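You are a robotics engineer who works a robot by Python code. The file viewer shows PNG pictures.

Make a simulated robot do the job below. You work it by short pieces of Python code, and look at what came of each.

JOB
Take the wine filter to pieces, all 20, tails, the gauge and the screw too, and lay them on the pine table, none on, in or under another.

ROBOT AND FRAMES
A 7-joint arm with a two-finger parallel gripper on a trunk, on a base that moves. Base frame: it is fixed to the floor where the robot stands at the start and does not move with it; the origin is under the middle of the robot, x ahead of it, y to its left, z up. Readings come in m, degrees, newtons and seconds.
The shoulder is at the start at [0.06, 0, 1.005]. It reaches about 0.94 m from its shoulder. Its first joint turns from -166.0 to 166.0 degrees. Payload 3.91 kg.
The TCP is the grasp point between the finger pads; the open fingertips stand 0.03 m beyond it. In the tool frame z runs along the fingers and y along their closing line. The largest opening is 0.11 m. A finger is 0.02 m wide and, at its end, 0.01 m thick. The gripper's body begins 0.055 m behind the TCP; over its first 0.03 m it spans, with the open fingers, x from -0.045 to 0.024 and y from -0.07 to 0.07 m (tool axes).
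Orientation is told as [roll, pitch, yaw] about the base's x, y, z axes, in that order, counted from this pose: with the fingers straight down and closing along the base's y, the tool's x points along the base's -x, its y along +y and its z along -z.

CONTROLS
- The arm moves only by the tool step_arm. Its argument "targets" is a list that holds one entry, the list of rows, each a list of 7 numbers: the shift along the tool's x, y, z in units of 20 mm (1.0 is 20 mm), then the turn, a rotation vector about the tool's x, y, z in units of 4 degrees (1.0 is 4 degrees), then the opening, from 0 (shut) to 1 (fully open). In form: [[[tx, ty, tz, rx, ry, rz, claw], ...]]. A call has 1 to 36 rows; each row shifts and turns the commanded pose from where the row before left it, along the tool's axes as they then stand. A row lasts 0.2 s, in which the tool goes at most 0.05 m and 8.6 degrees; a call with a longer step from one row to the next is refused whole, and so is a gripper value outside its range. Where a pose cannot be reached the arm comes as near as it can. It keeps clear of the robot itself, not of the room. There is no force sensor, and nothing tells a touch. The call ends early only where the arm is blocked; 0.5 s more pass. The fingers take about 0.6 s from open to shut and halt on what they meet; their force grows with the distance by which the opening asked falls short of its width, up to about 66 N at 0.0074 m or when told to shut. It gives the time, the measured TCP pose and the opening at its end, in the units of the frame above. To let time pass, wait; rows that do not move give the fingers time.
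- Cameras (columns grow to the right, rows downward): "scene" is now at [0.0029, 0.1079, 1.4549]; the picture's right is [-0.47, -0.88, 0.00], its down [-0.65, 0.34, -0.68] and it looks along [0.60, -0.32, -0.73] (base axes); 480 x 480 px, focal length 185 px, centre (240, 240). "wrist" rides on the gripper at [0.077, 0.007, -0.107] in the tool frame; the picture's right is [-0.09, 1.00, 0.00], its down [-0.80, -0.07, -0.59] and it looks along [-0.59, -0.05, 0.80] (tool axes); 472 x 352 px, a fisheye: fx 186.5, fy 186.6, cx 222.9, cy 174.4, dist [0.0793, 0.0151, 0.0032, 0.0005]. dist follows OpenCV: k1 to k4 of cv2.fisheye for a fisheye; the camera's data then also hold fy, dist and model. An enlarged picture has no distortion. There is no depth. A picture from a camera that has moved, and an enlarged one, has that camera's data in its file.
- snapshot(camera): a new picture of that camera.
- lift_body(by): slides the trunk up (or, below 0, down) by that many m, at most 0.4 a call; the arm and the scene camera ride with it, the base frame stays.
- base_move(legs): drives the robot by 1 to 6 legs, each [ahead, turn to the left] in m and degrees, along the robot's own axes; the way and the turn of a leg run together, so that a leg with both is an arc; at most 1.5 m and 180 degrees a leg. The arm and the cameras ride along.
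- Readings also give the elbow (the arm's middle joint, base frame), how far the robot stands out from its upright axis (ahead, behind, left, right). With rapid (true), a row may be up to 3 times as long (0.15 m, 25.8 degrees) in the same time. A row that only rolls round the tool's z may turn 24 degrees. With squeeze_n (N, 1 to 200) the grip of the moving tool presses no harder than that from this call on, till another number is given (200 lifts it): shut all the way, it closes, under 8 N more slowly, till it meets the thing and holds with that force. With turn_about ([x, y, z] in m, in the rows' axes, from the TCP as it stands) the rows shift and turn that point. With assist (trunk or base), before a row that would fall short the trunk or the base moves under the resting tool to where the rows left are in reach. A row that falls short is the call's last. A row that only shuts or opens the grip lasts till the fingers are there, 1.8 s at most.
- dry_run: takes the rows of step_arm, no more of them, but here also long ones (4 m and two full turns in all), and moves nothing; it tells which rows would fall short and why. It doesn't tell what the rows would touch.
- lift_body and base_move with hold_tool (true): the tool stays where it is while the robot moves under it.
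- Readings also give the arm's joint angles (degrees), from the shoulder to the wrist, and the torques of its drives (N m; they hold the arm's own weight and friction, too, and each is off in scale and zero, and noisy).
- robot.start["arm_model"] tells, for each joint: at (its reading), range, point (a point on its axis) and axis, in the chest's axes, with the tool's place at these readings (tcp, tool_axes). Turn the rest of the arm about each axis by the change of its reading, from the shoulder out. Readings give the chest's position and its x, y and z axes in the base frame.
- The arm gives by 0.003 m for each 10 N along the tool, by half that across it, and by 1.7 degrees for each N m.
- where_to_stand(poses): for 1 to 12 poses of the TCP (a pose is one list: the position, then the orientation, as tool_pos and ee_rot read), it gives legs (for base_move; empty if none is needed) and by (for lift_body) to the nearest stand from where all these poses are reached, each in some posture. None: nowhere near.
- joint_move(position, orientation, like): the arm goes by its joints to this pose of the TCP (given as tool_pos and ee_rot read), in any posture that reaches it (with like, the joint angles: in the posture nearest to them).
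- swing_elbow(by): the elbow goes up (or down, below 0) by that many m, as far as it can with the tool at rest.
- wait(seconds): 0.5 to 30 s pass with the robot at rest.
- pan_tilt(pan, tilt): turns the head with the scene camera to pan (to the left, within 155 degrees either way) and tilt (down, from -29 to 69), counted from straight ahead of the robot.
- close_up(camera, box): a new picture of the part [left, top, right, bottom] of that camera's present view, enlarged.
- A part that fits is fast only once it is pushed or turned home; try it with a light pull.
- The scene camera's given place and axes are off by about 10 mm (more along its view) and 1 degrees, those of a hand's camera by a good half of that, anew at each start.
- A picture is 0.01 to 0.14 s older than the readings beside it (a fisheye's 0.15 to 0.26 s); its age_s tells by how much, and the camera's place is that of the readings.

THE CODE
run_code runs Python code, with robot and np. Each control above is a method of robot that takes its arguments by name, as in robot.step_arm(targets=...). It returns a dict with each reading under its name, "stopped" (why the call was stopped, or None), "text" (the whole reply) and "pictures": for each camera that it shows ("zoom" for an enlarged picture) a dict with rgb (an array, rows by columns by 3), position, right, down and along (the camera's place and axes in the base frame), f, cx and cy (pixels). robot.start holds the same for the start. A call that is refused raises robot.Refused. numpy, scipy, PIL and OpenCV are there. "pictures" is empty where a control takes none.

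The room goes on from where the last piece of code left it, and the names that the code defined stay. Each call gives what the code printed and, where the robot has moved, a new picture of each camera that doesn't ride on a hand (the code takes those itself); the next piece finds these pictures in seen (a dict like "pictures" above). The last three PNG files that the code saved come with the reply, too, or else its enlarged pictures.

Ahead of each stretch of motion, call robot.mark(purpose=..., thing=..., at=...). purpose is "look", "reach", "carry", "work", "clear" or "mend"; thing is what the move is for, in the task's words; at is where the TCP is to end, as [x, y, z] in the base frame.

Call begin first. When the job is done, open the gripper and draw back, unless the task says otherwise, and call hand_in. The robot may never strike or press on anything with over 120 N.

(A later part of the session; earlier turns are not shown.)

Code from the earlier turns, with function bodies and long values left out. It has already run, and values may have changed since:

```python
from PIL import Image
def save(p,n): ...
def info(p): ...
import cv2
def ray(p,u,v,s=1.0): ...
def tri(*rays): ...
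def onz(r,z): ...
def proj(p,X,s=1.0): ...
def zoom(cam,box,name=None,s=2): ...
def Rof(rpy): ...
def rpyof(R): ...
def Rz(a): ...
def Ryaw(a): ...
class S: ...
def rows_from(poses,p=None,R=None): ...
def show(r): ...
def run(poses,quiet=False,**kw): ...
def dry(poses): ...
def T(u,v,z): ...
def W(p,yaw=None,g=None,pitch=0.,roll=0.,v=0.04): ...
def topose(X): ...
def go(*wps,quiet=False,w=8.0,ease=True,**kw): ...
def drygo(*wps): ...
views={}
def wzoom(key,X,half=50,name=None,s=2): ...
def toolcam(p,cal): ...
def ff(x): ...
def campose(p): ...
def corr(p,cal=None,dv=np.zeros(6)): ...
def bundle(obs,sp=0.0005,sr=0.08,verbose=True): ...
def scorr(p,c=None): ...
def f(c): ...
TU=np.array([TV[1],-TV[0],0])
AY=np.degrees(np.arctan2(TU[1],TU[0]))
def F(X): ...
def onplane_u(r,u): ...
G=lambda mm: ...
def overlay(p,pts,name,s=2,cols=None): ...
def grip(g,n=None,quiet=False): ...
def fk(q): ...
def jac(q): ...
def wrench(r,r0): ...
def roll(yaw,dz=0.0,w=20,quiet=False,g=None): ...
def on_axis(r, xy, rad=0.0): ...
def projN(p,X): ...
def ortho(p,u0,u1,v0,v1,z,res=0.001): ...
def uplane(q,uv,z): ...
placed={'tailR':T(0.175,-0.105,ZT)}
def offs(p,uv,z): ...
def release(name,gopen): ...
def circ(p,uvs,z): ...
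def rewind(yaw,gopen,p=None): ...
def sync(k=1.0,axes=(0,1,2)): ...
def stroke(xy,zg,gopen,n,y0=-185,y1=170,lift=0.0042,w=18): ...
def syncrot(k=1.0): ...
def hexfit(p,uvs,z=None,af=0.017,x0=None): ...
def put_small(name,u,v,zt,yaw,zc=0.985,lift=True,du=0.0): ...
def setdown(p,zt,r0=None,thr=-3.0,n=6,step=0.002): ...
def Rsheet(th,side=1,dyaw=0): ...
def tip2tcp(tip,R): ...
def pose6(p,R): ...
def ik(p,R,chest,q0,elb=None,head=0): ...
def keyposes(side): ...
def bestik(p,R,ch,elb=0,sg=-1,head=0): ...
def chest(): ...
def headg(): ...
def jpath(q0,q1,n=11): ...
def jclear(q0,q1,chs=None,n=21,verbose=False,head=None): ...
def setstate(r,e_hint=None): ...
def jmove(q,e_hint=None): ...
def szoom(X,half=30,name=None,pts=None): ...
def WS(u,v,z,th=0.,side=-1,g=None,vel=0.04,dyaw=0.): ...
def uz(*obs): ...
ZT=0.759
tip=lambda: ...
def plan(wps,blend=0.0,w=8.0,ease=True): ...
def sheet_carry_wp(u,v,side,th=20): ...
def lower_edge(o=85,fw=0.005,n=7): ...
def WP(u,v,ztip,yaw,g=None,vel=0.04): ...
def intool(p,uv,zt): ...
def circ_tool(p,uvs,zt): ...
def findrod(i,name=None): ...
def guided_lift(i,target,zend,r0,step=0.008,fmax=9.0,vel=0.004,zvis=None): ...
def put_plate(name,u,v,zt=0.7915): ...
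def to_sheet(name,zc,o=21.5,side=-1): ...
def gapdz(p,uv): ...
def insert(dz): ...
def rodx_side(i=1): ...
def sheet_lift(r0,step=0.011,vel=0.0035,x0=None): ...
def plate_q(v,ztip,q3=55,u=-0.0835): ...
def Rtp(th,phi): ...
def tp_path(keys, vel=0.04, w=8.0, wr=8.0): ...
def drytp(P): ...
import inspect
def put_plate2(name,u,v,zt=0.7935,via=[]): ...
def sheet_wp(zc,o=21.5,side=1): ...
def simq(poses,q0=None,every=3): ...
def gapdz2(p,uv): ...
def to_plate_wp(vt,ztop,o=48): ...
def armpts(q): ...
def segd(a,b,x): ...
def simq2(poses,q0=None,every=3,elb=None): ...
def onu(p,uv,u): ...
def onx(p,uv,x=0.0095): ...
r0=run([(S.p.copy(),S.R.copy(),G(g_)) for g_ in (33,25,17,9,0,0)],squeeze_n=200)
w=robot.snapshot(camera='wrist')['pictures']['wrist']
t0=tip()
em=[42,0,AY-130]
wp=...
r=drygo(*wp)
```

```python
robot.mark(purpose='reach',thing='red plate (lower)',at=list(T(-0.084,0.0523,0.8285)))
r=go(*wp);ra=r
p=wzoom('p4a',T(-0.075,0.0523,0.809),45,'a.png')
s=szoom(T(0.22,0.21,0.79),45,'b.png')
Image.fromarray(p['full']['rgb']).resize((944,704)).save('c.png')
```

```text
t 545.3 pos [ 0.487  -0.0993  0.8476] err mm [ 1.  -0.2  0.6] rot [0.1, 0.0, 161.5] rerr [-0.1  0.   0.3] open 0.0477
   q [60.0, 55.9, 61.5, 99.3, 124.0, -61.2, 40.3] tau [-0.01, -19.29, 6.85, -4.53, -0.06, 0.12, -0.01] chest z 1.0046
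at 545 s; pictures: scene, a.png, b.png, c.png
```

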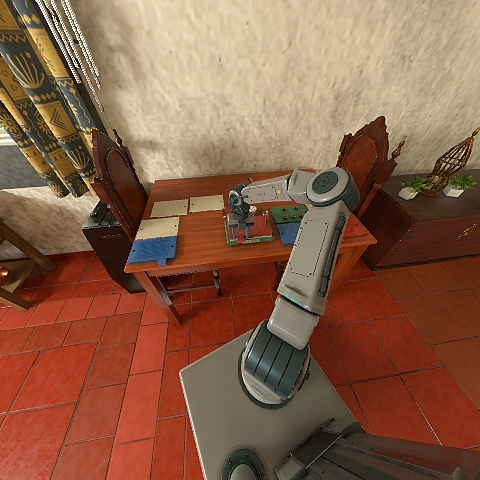

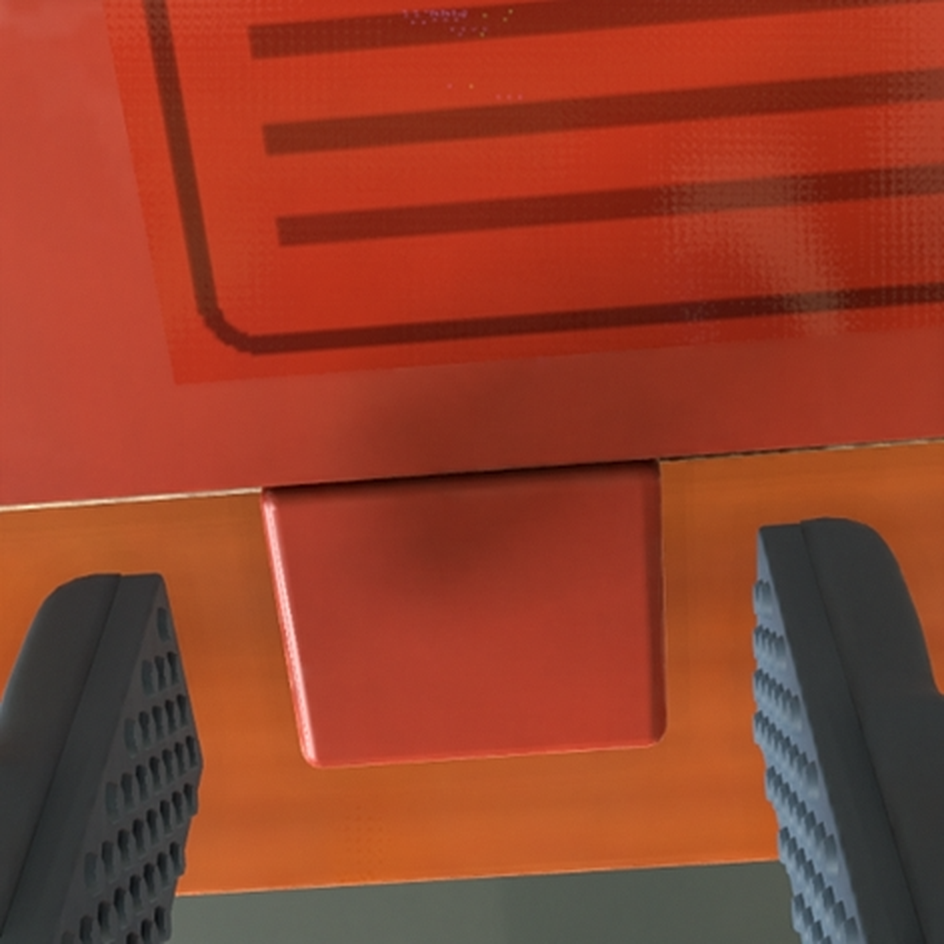

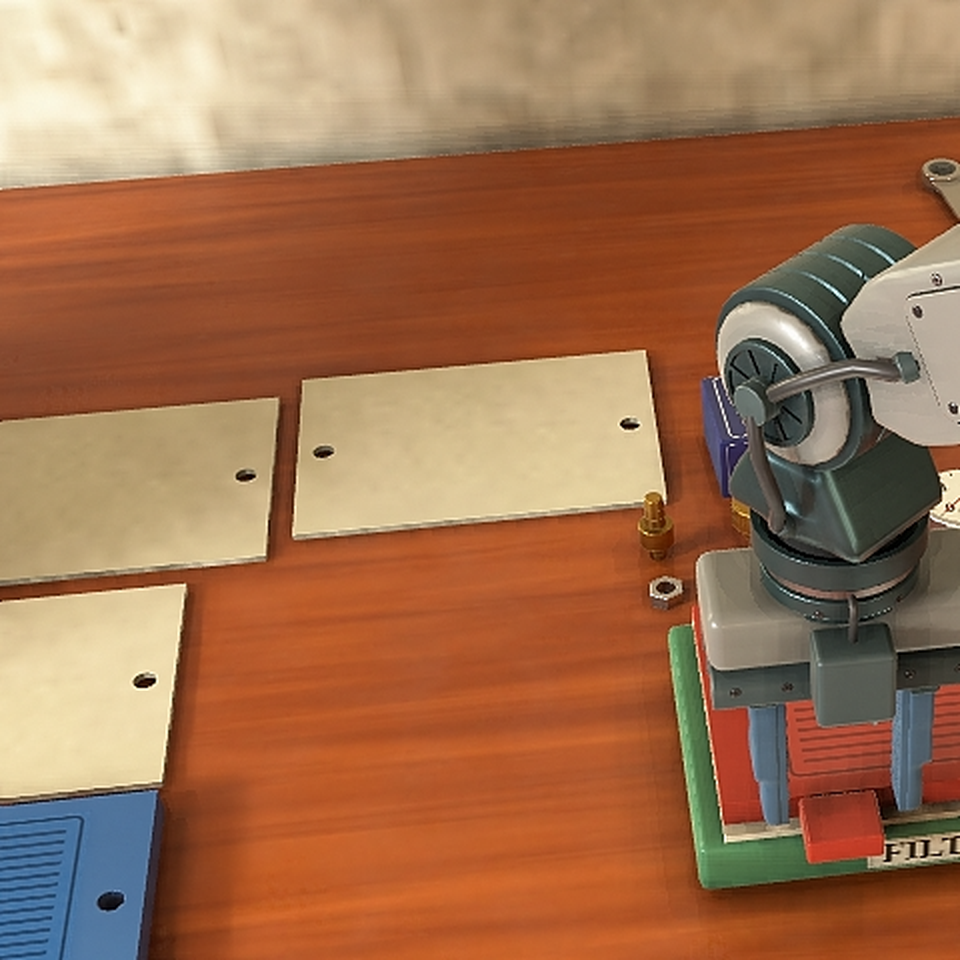

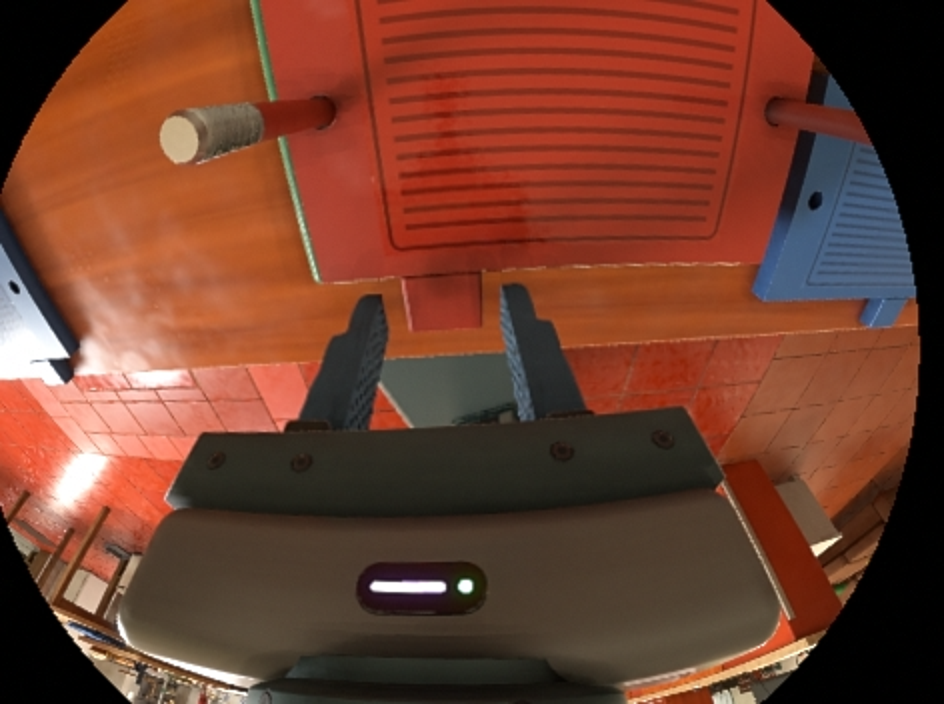

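```python
placed['sheet4']=T(0.30,0.211,ZT)
tp=0.5*(campose(p)[0]+p['tp']);zt=tp[2]-0.809;print(F(tp),zt)
print([np.round(intool(p,uv,zt)[:2],4) for uv in [(262,489),(659,460),(308,768),(666,742),(0,506),(943,439)]])
q=scorr(s)
print([np.round(F(onz(ray(q,*uv,2),0.763))[:2],4) for uv in [(293,536),(665,501),(646,350),(303,380),(266,559),(279,398),(187,584),(163,785)]])
src=inspect.getsource(findrod).replace("h=14","h=int(np.clip(14*0.085/np.linalg.norm(np.array(w['position'])-rods[i]),14,24))")
exec(src)
print(findrod(0,'c.png'))
```

```text
[-0.0831  0.0526  0.8477] 0.038688768865043244
[array([ 0.0127, -0.0165]), array([0.0124, 0.0172]), array([-0.0161, -0.0167]), array([-0.016 ,  0.0171]), array([ 0.0131, -0.0391]), array([0.0123, 0.041 ])]
[array([0.2231, 0.3208]), array([0.2208, 0.1109]), array([0.3773, 0.1093]), array([0.3798, 0.3213]), array([0.2046, 0.3349]), array([0.3625, 0.3351]), array([0.1895, 0.3769]), array([0.032 , 0.3763])]
(np.float64(0.0008955737576648651), array([ 0.0815, -0.0357,  0.0033]))
at 545 s; pictures: c.png
```

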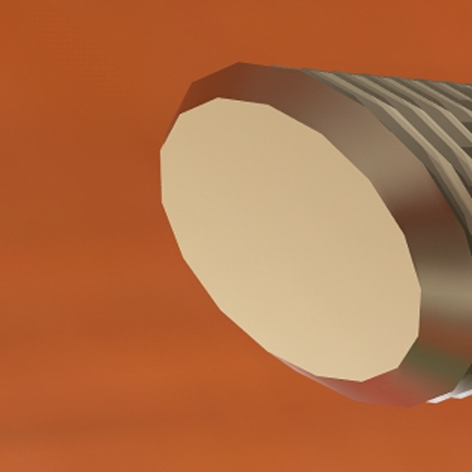

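```python
exec(src.replace("(9,9,9),(9,9,9)","(15,15,15),(15,15,15)"));print(findrod(0))
r=go(W(T(-0.0838,0.052,0.8283),v=0.007));print(np.round(wrench(r,ra),1))
r0=grip(0,200)
p2=wzoom('c2',T(-0.0,0.09,0.815),36,'b.png')
p=wzoom('p4b',T(-0.08,0.0523,0.802),45,'a.png')
b=findrod(0,'c.png');print(b)
```

```text
(np.float64(8.396823134340704e-05), array([ 0.0819, -0.0354,  0.0037]))
t 546.4 pos [ 0.4869 -0.0991  0.8305] err mm [0.8 0.3 2.2] rot [0.1, 0.0, 161.6] rerr [-0.1  0.   0.4] open 0.0477
   q [59.1, 57.3, 59.8, 99.6, 122.5, -59.5, 41.1] tau [0.07, -19.66, 6.93, -4.4, -0.07, 0.13, -0.02] chest z 1.0046 
[-0.4  0.   0.4 -0.  -0.1  0. ]
t 547.4 pos [ 0.4874 -0.0985  0.8301] err mm [1.3 0.9 1.8] rot [0.1, 0.0, 161.6] rerr [-0.1  0.   0.4] open 0.0338
   q [59.2, 57.2, 59.8, 99.6, 122.6, -59.6, 41.1] tau [0.24, -18.75, 6.82, -4.88, 0.02, -0.1, -0.07] chest z 1.0046 
(np.float64(0.00021183129308978324), array([ 0.0818, -0.0366,  0.0038]))
at 547 s; pictures: scene, b.png, a.png, c.png
```

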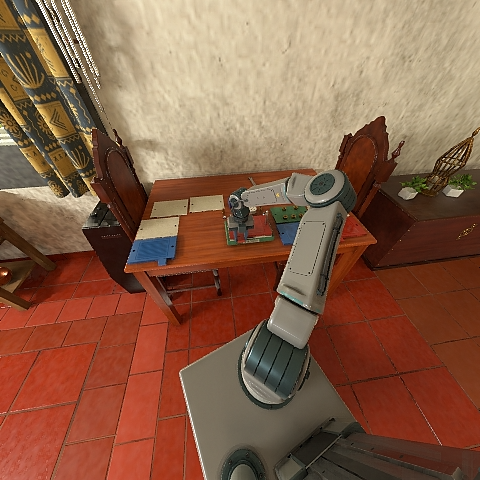

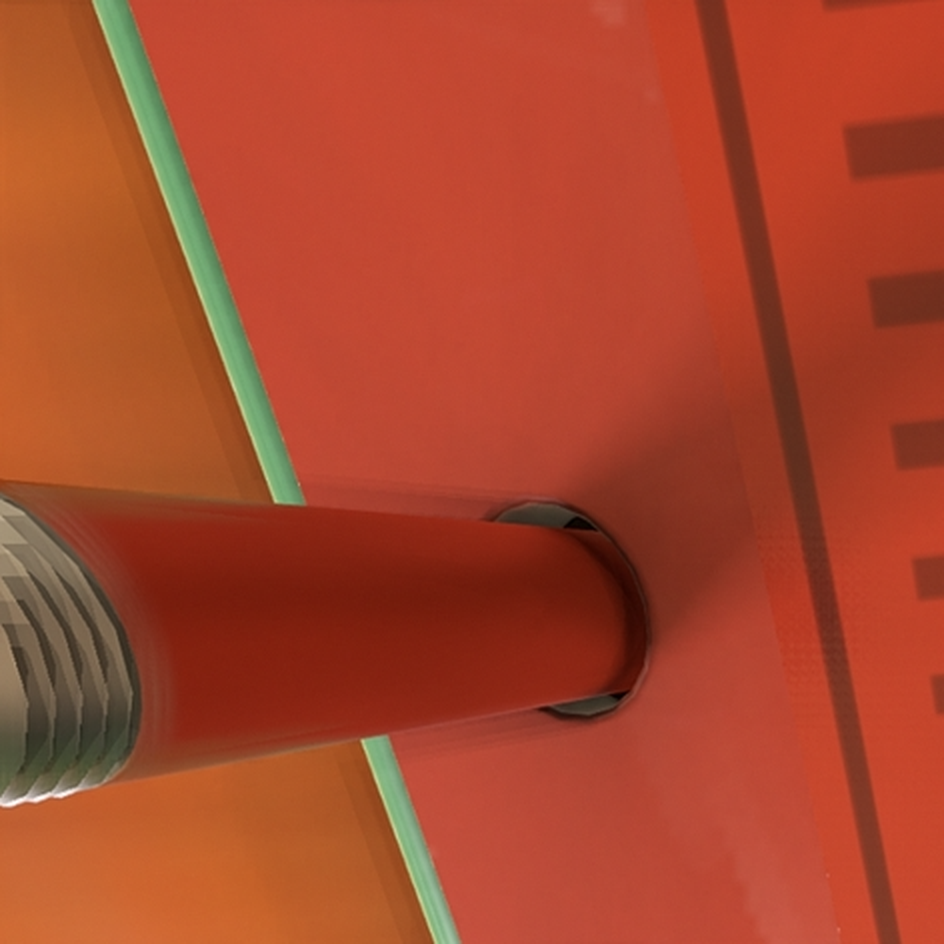

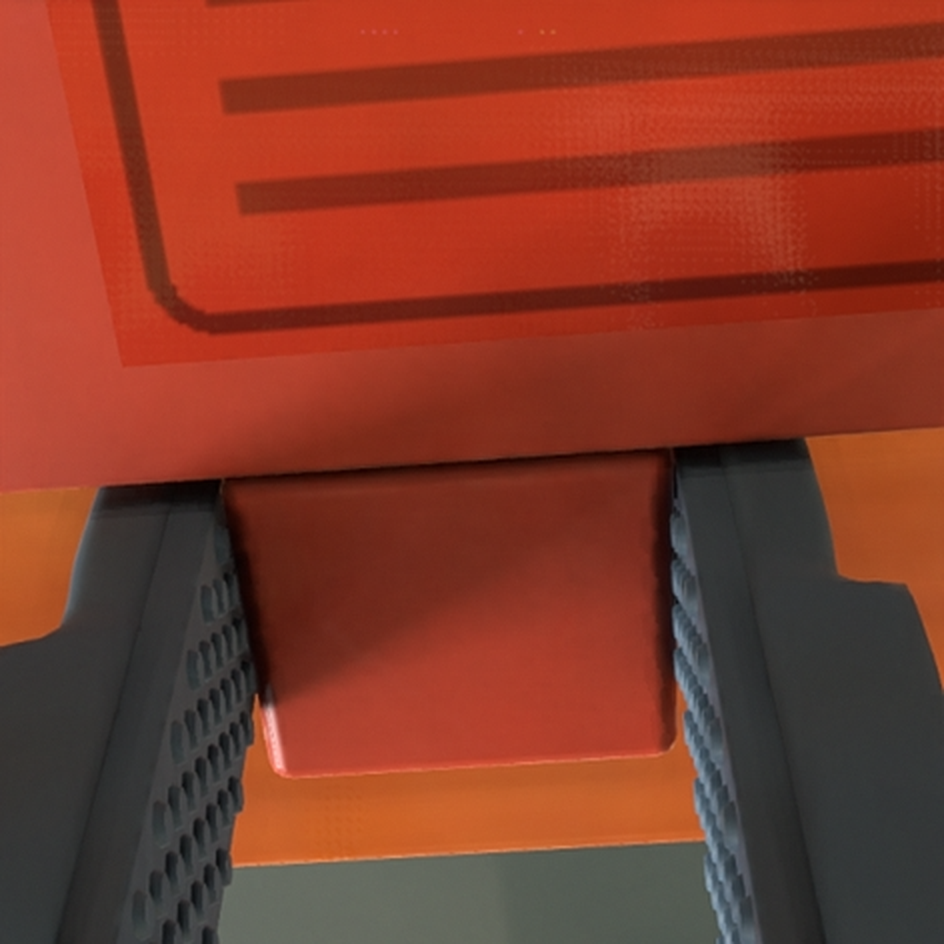

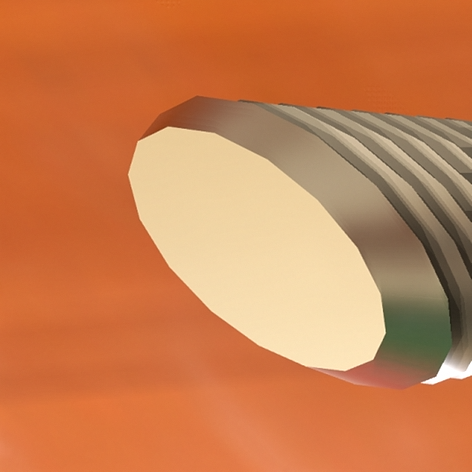

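```python
h=circ_tool(p2,[(495,519),(530,502),(570,506),(607,533),(635,575),(651,630),(645,675),(622,705),(590,718),(550,712)],0.0200);print(h)
target=np.array([h[0],0.5*(h[1]-0.0366)])
robot.mark(purpose='work',thing='red plate (lower)',at=list(T(-0.0835,0.0523,0.95)))
ok=guided_lift(0,target,0.9335,r0,step=0.0081,vel=0.0033,zvis=0.915);print(ok)
p2=wzoom('c2',T(-0.0,0.09,0.90),50,'b.png')
```

```text
[ 0.082  -0.037   0.0062]
z 0.8364 ez 1.2 rod err mm [-0.21  0.24] F [1.  0.  2.9] rot [-0.3, -0.3, 161.6] open 0.0338
z 0.8445 ez 1.9 rod err mm [-0.13 -3.25] F [2.2 0.3 1.1] rot [0.3, -0.2, 161.6] open 0.0338
z 0.8526 ez 0.0 rod err mm [-0.04 -0.5 ] F [ 0.3 -0.7  3.9] rot [0.0, -0.1, 161.5] open 0.0338
z 0.8607 ez 1.1 rod err mm [0.19 1.01] F [ 0.5 -0.2  1.9] rot [0.0, -0.1, 161.6] open 0.0338
z 0.8688 ez 1.6 rod err mm [-0.02 -0.38] F [ 1.3 -0.1  2.5] rot [0.0, -0.1, 161.5] open 0.0338
z 0.8769 ez 0.0 rod err mm [0.22 0.1 ] F [ 1.1 -0.   2.3] rot [0.0, -0.1, 161.5] open 0.0338
z 0.885 ez 1.7 rod err mm [-0.44  0.57] F [ 1.2 -0.5  1.6] rot [0.0, -0.1, 161.6] open 0.0338
z 0.8931 ez 0.5 rod err mm [-0.25 -0.58] F [ 1.6 -0.8  2.8] rot [0.0, -0.1, 161.5] open 0.0338
z 0.9012 ez 0.3 rod err mm [ 0.41 -0.16] F [ 2.4 -0.5  1.5] rot [0.0, -0.1, 161.6] open 0.0338
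z 0.9093 ez -0.4 rod err mm [0.56 0.63] F [ 1.9 -0.8  2.7] rot [0.0, -0.1, 161.6] open 0.0338
z 0.9174 ez -0.9 rod err mm [0.05 0.28] F [ 1.2 -0.8  2.3] rot [0.0, -0.1, 161.6] open 0.0338
z 0.9255 ez -0.4  F [ 2.5 -0.3  3.3] rot [0.0, -0.1, 161.5] open 0.0338
z 0.9335 ez 0.5  F [ 3.5 -0.8  0.5] rot [0.0, -0.1, 161.6] open 0.0338
True
at 562 s; pictures: scene, b.png
```

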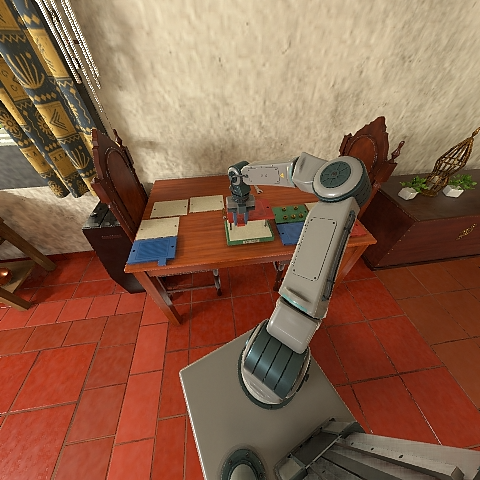

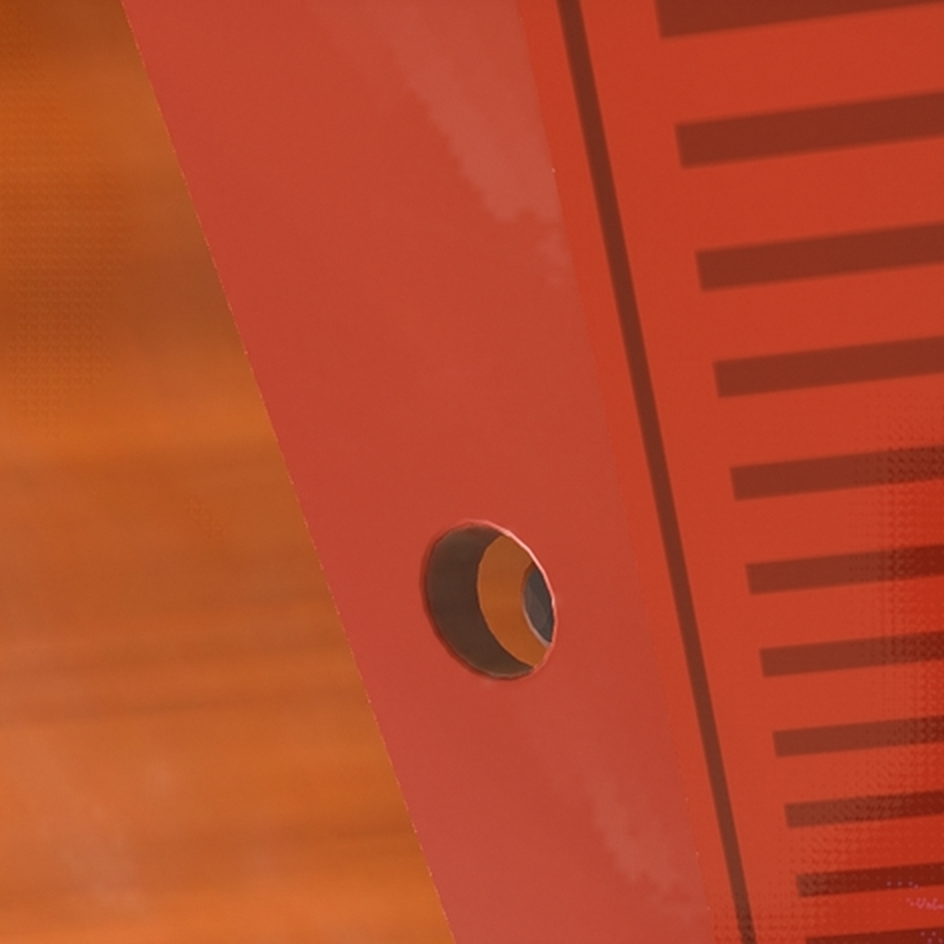

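```python
print(put_plate2('red plate (lower)',0.041,0.304,zt=0.7945))
w=robot.snapshot(camera='wrist')['pictures']['wrist'];Image.fromarray(w['rgb']).resize((944,704)).save('a.png')
s=szoom(T(0.11,0.25,0.77),45,'b.png')
```

```text
every row is in reach
t 566.5 pos [0.6852 0.0986 0.8016] err mm [-0.2 -0.4  2.1] rot [0.0, -0.1, 161.6] rerr [0.  0.1 0.4] open 0.0338
   q [17.0, 76.5, 55.3, 47.7, 124.3, -75.4, 40.8] tau [0.37, -28.41, 5.82, -5.56, -0.18, 0.08, -0.04] chest z 1.0054 
True
at 567 s; pictures: scene, a.png, b.png
```

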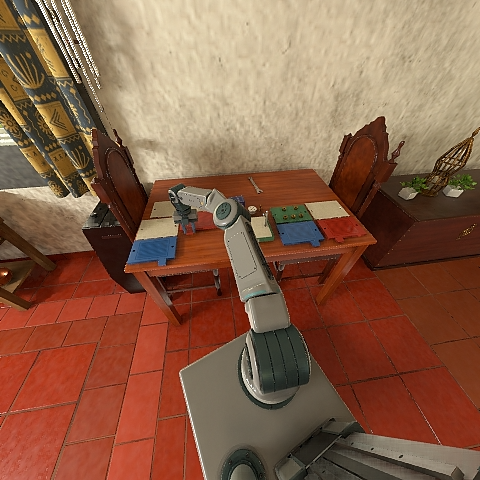

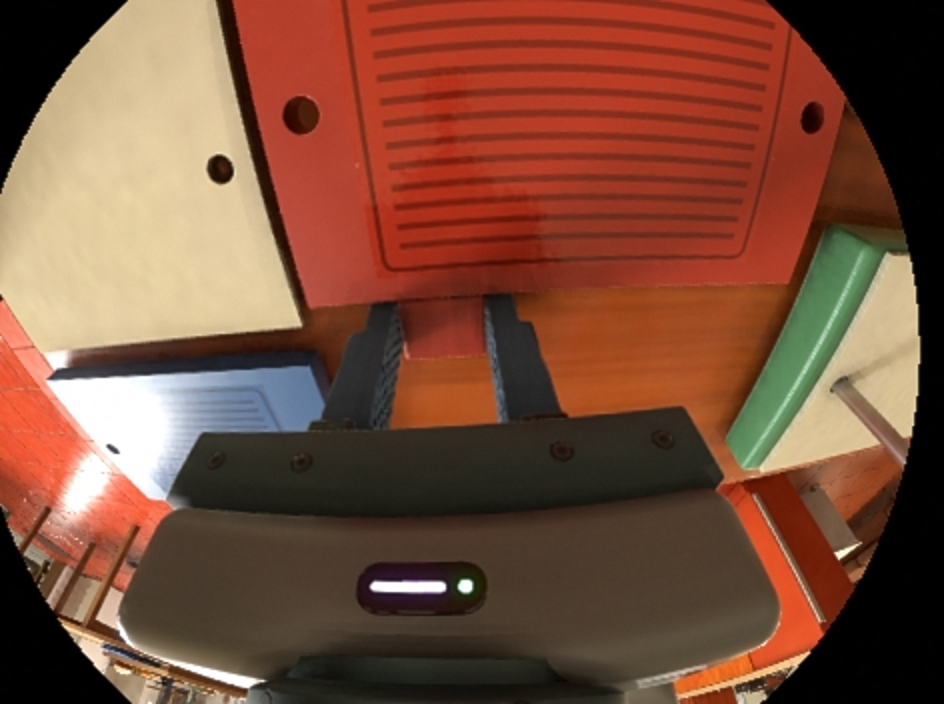

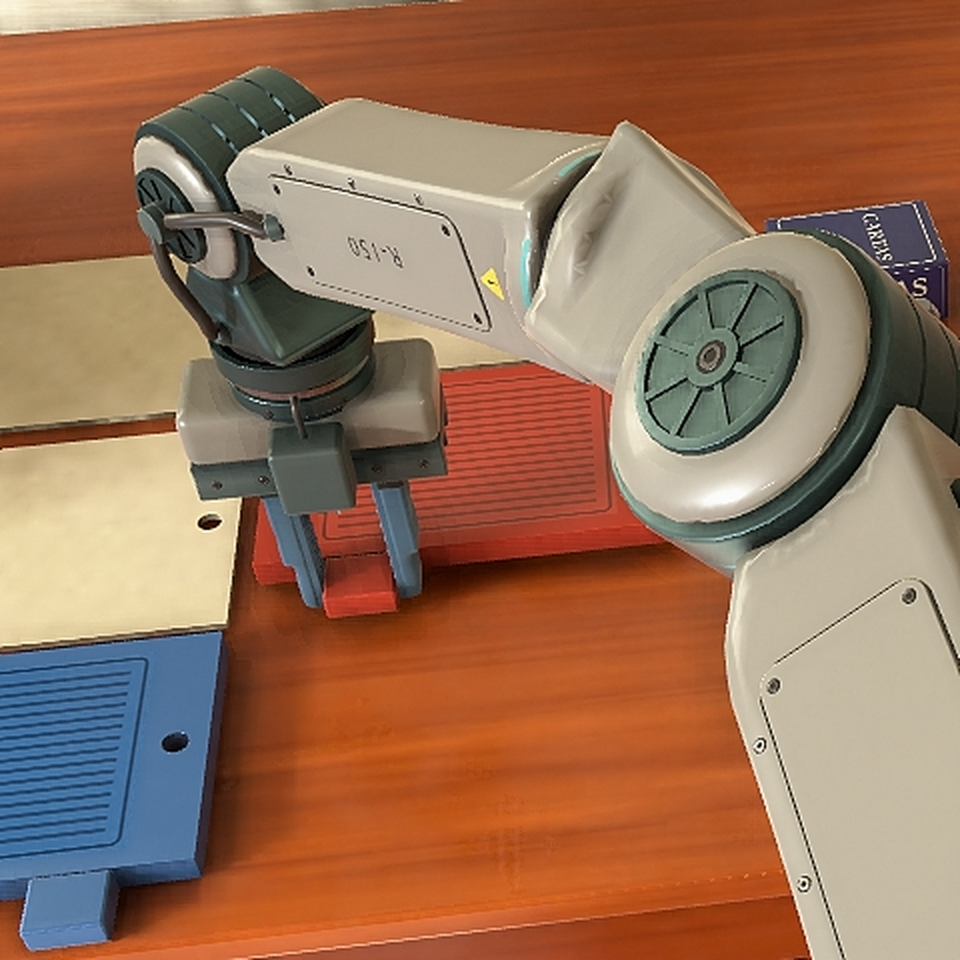

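```python
ok=setdown(T(0.041,0.304,0.793),0.793,thr=-3.5);print(ok)
if ok:
    release('red plate (lower)',50);placed['plate4']=T(0.123,0.252,ZT)
print(S.p,S.last['tool_pos'])
p=wzoom('s5v',T(-0.0,0.10,0.795),60,'a.png')
```

```text
z 0.7902 meas 0.7928 ez 0.5 fz -4.4
True
[0.6854 0.099  0.7902] [0.6855, 0.0991, 0.7901]
at 568 s; pictures: scene, a.png
```

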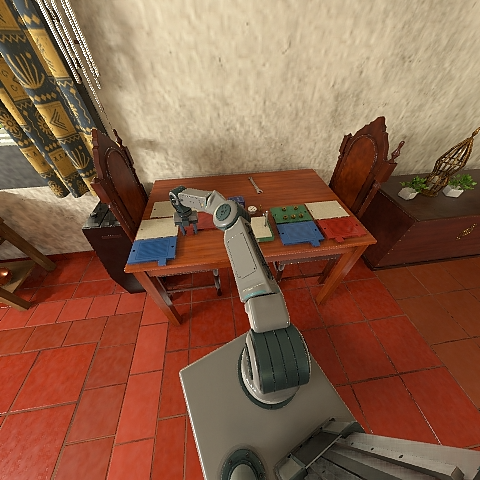

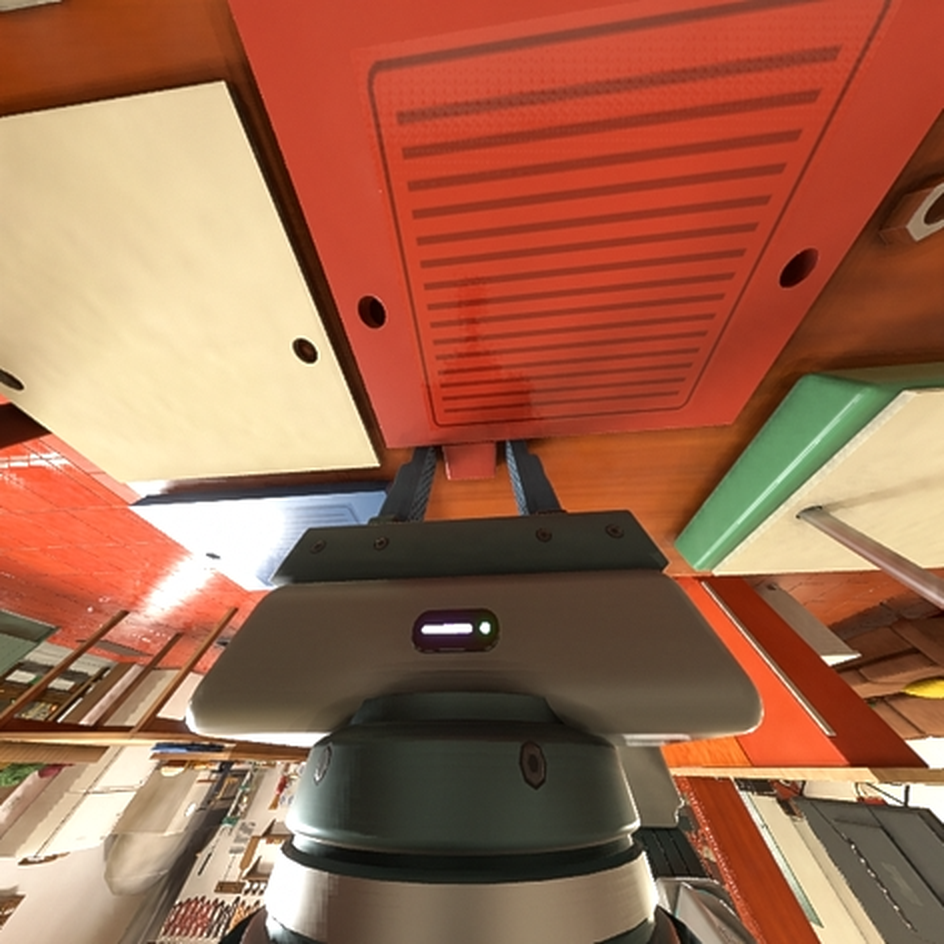

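```python
for k,nm in (('s3','a.png'),('s4b','b.png')):
    w=views[k]['full'];im=cv2.resize(w['rgb'][0:230,90:240],None,fx=5,fy=5,interpolation=cv2.INTER_LANCZOS4);Image.fromarray(im).save(nm)
p=wzoom('s5v2',T(-0.0,0.10,0.795),30,None)
w=p['full'];c=proj(w,T(0.06,0.11,0.785));print(c,proj(w,T(-0.07,0.11,0.785)))
pz=zoom('wrist',[405,105,455,155],'c.png',2);pz['tp']=np.array(S.last['tool_pos'])
```

```text
[434.1534 140.5628] [380.7419 231.1002]
at 568 s; pictures: a.png, b.png, c.png
```

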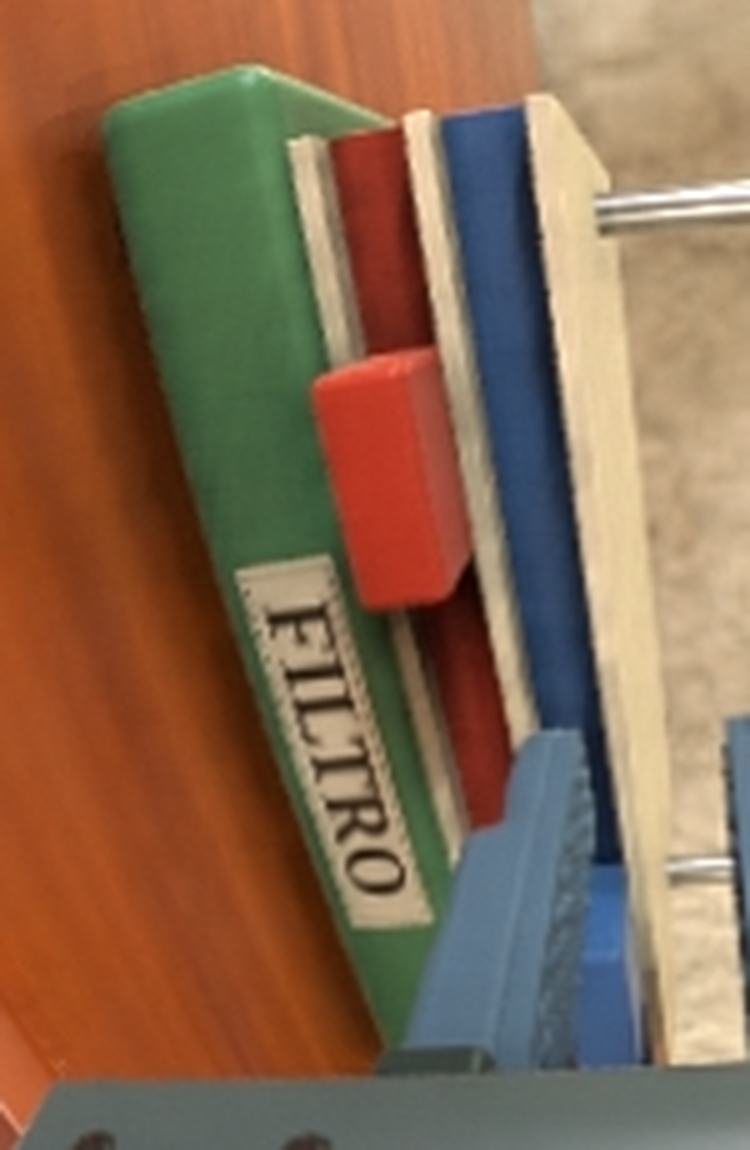

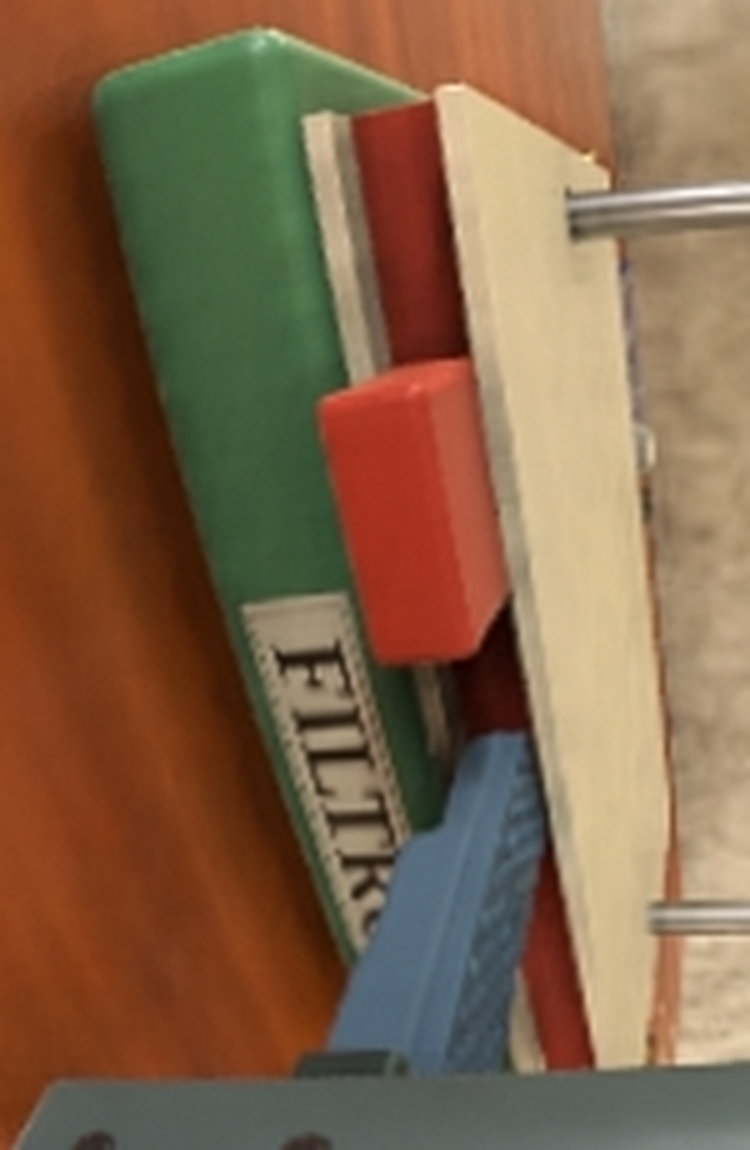

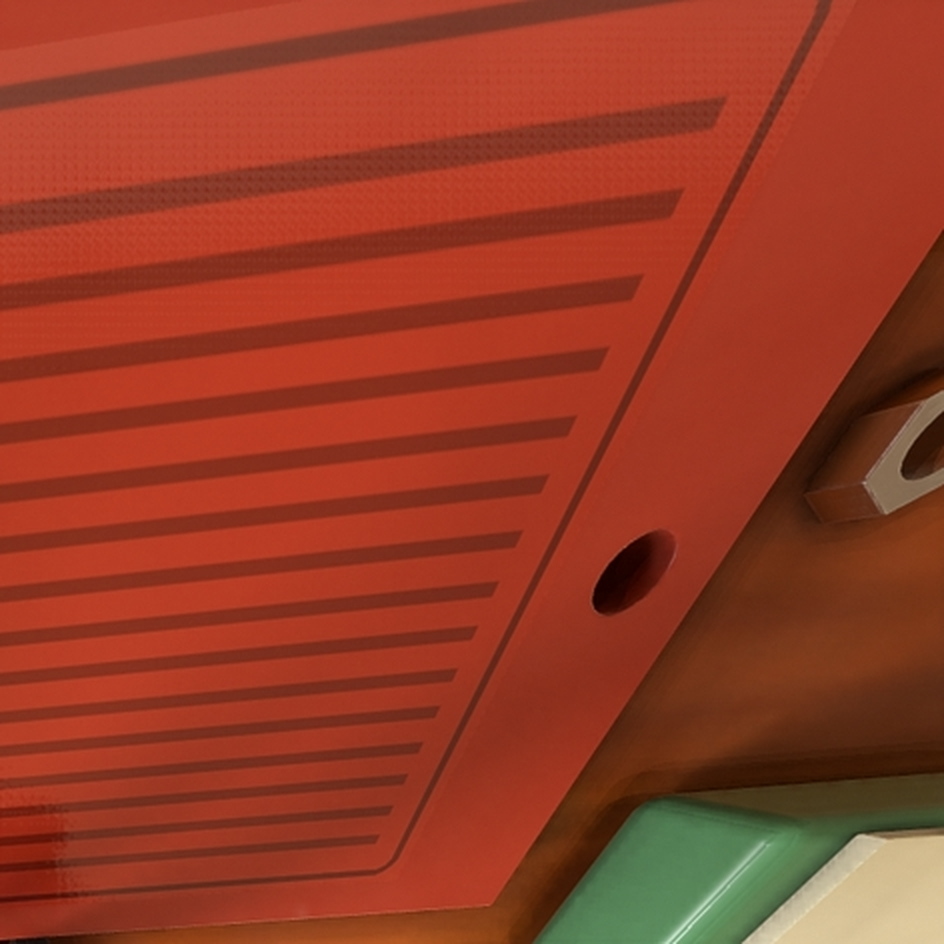

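```python
def wz(box,name):
    p=zoom('wrist',box,name,2);p['tp']=np.array(S.last['tool_pos']);p['tR']=Rof(S.last['ee_rot']);return p
print([np.round(proj(w,T(*a))) for a in [(0.08,0.11,0.785),(-0.08,0.11,0.785)]])
pa=wz([418,116,448,146],'a.png')
pb=wz([362,218,392,248],'b.png')
```

```text
[array([443., 120.]), array([377., 236.])]
at 568 s; pictures: a.png, b.png
```

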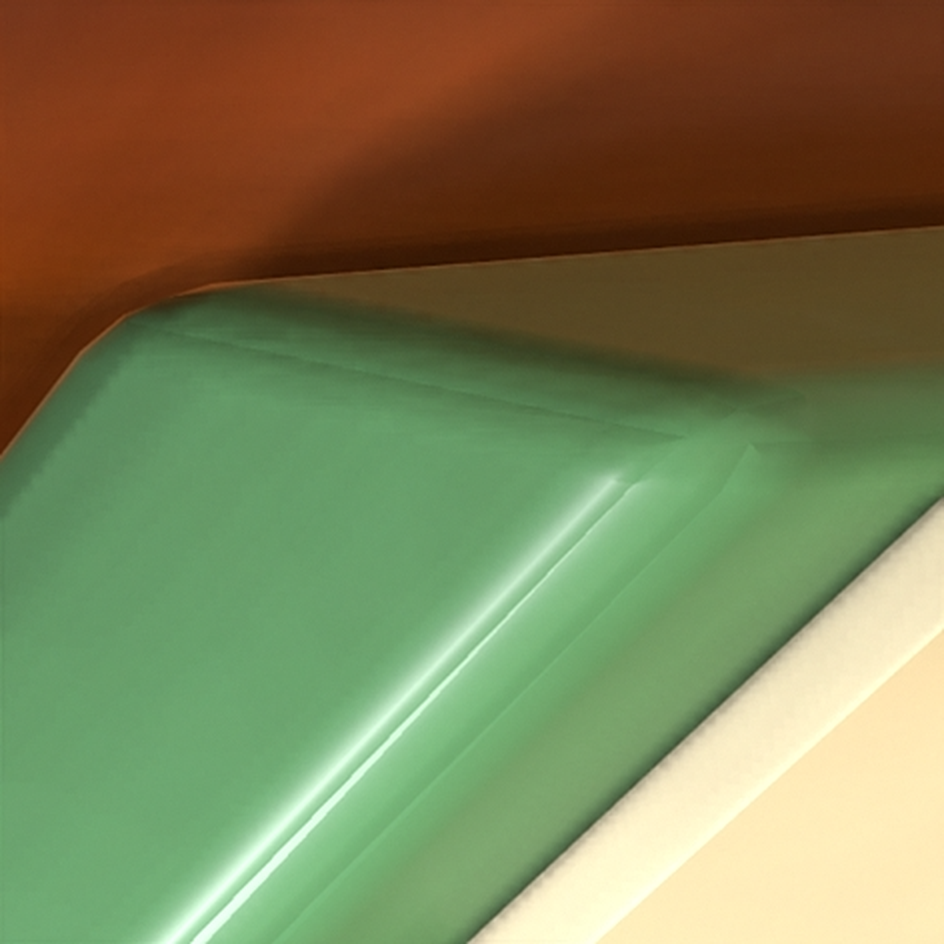

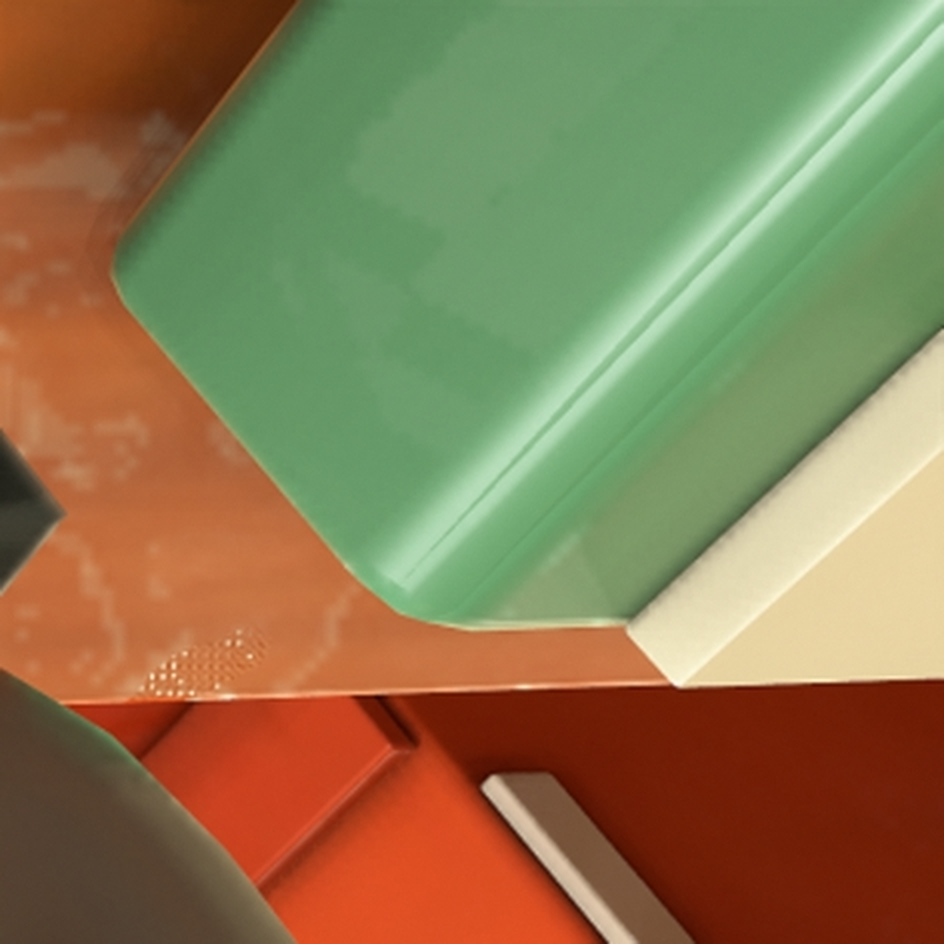

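```python
pc=wz([440,118,470,148],'a.png')
def P3(p,uv,z): return np.round(F(onz(ray(corr(p),*uv,2),z)),4)
print('cam',F(corr(pb)['position']))
for z in (0.791,0.793):
    print(z,'sheet near-left bottom',P3(pb,(627,628),z),'top',P3(pb,(681,686),z+0.004),'left edge',P3(pb,(943,330),z),P3(pa,(943,497),z),P3(pa,(468,943),z))
    print('  base sil',P3(pb,(500,630),z),P3(pb,(600,626),z))
print('vertical sil',P3(pb,(130,305),0.765),P3(pb,(345,562),0.787))
print('far bottom',P3(pa,(300,278),0.761),P3(pa,(943,227),0.761))
print('left bottom',P3(pa,(20,430),0.761),P3(pb,(290,8),0.761))
print('label')
def tri(rs):
    A=np.zeros((3,3));b=np.zeros(3)
    for o,d in rs:
        M=np.eye(3)-np.outer(d,d);A+=M;b+=M@o
    return np.linalg.solve(A,b)
def fr(k,uv):
    w=dict(views[k]['full']);w['tp']=views[k]['tp'];return ray(corr(w),90+(uv[0]+.5)/5-.5,(uv[1]+.5)/5-.5)
for uv in [(236,571),(329,556),(352,928),(433,922)]:
    o,d=fr('s3',uv)
    print(uv,[np.round(F(o+d*((u-F(o)[0])/(d@TU))),4) for u in (-0.080,-0.083)])
for uv in [(291,141),(315,136),(104,125)]:
    o,d=fr('s3',uv);print(uv,[np.round(F(o+d*((u-F(o)[0])/(d@TU))),4) for u in (-0.078,-0.083)])
```

```text
cam [0.1214 0.2971 0.8953]
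0.791 sheet near-left bottom [-0.0806  0.1017  0.791 ] top [-0.0803  0.1019  0.795 ] left edge [-0.0481  0.1017  0.791 ] [0.0724 0.1011 0.791 ] [0.0447 0.1012 0.791 ]
  base sil [-0.0802  0.1097  0.791 ] [-0.0802  0.1036  0.791 ]
0.793 sheet near-left bottom [-0.0767  0.1055  0.793 ] top [-0.0763  0.1058  0.797 ] left edge [-0.0448  0.1054  0.793 ] [0.0733 0.1049 0.793 ] [0.0461 0.105  0.793 ]
  base sil [-0.0763  0.1133  0.793 ] [-0.0763  0.1073  0.793 ]
vertical sil [-0.0825  0.1132  0.765 ] [-0.0784  0.1171  0.787 ]
far bottom [0.077  0.1013 0.761 ] [0.0769 0.063  0.761 ]
left bottom [0.0682 0.1119 0.761 ] [-0.0548  0.1124  0.761 ]
label
(236, 571) [array([-0.08  ,  0.0398,  0.7686]), array([-0.083 ,  0.0405,  0.7702])]
(329, 556) [array([-0.08  ,  0.0397,  0.7862]), array([-0.083 ,  0.0405,  0.7874])]
(352, 928) [array([-0.08  , -0.0401,  0.7679]), array([-0.083 , -0.0377,  0.7695])]
(433, 922) [array([-0.08  , -0.0399,  0.7865]), array([-0.083 , -0.0375,  0.7877])]
(291, 141) [array([-0.078 ,  0.1045,  0.7939]), array([-0.083 ,  0.1037,  0.7956])]
(315, 136) [array([-0.078 ,  0.1044,  0.7976]), array([-0.083 ,  0.1036,  0.7992])]
(104, 125) [array([-0.078 ,  0.1143,  0.7647]), array([-0.083 ,  0.1132,  0.7674])]
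at 568 s; pictures: a.png
```

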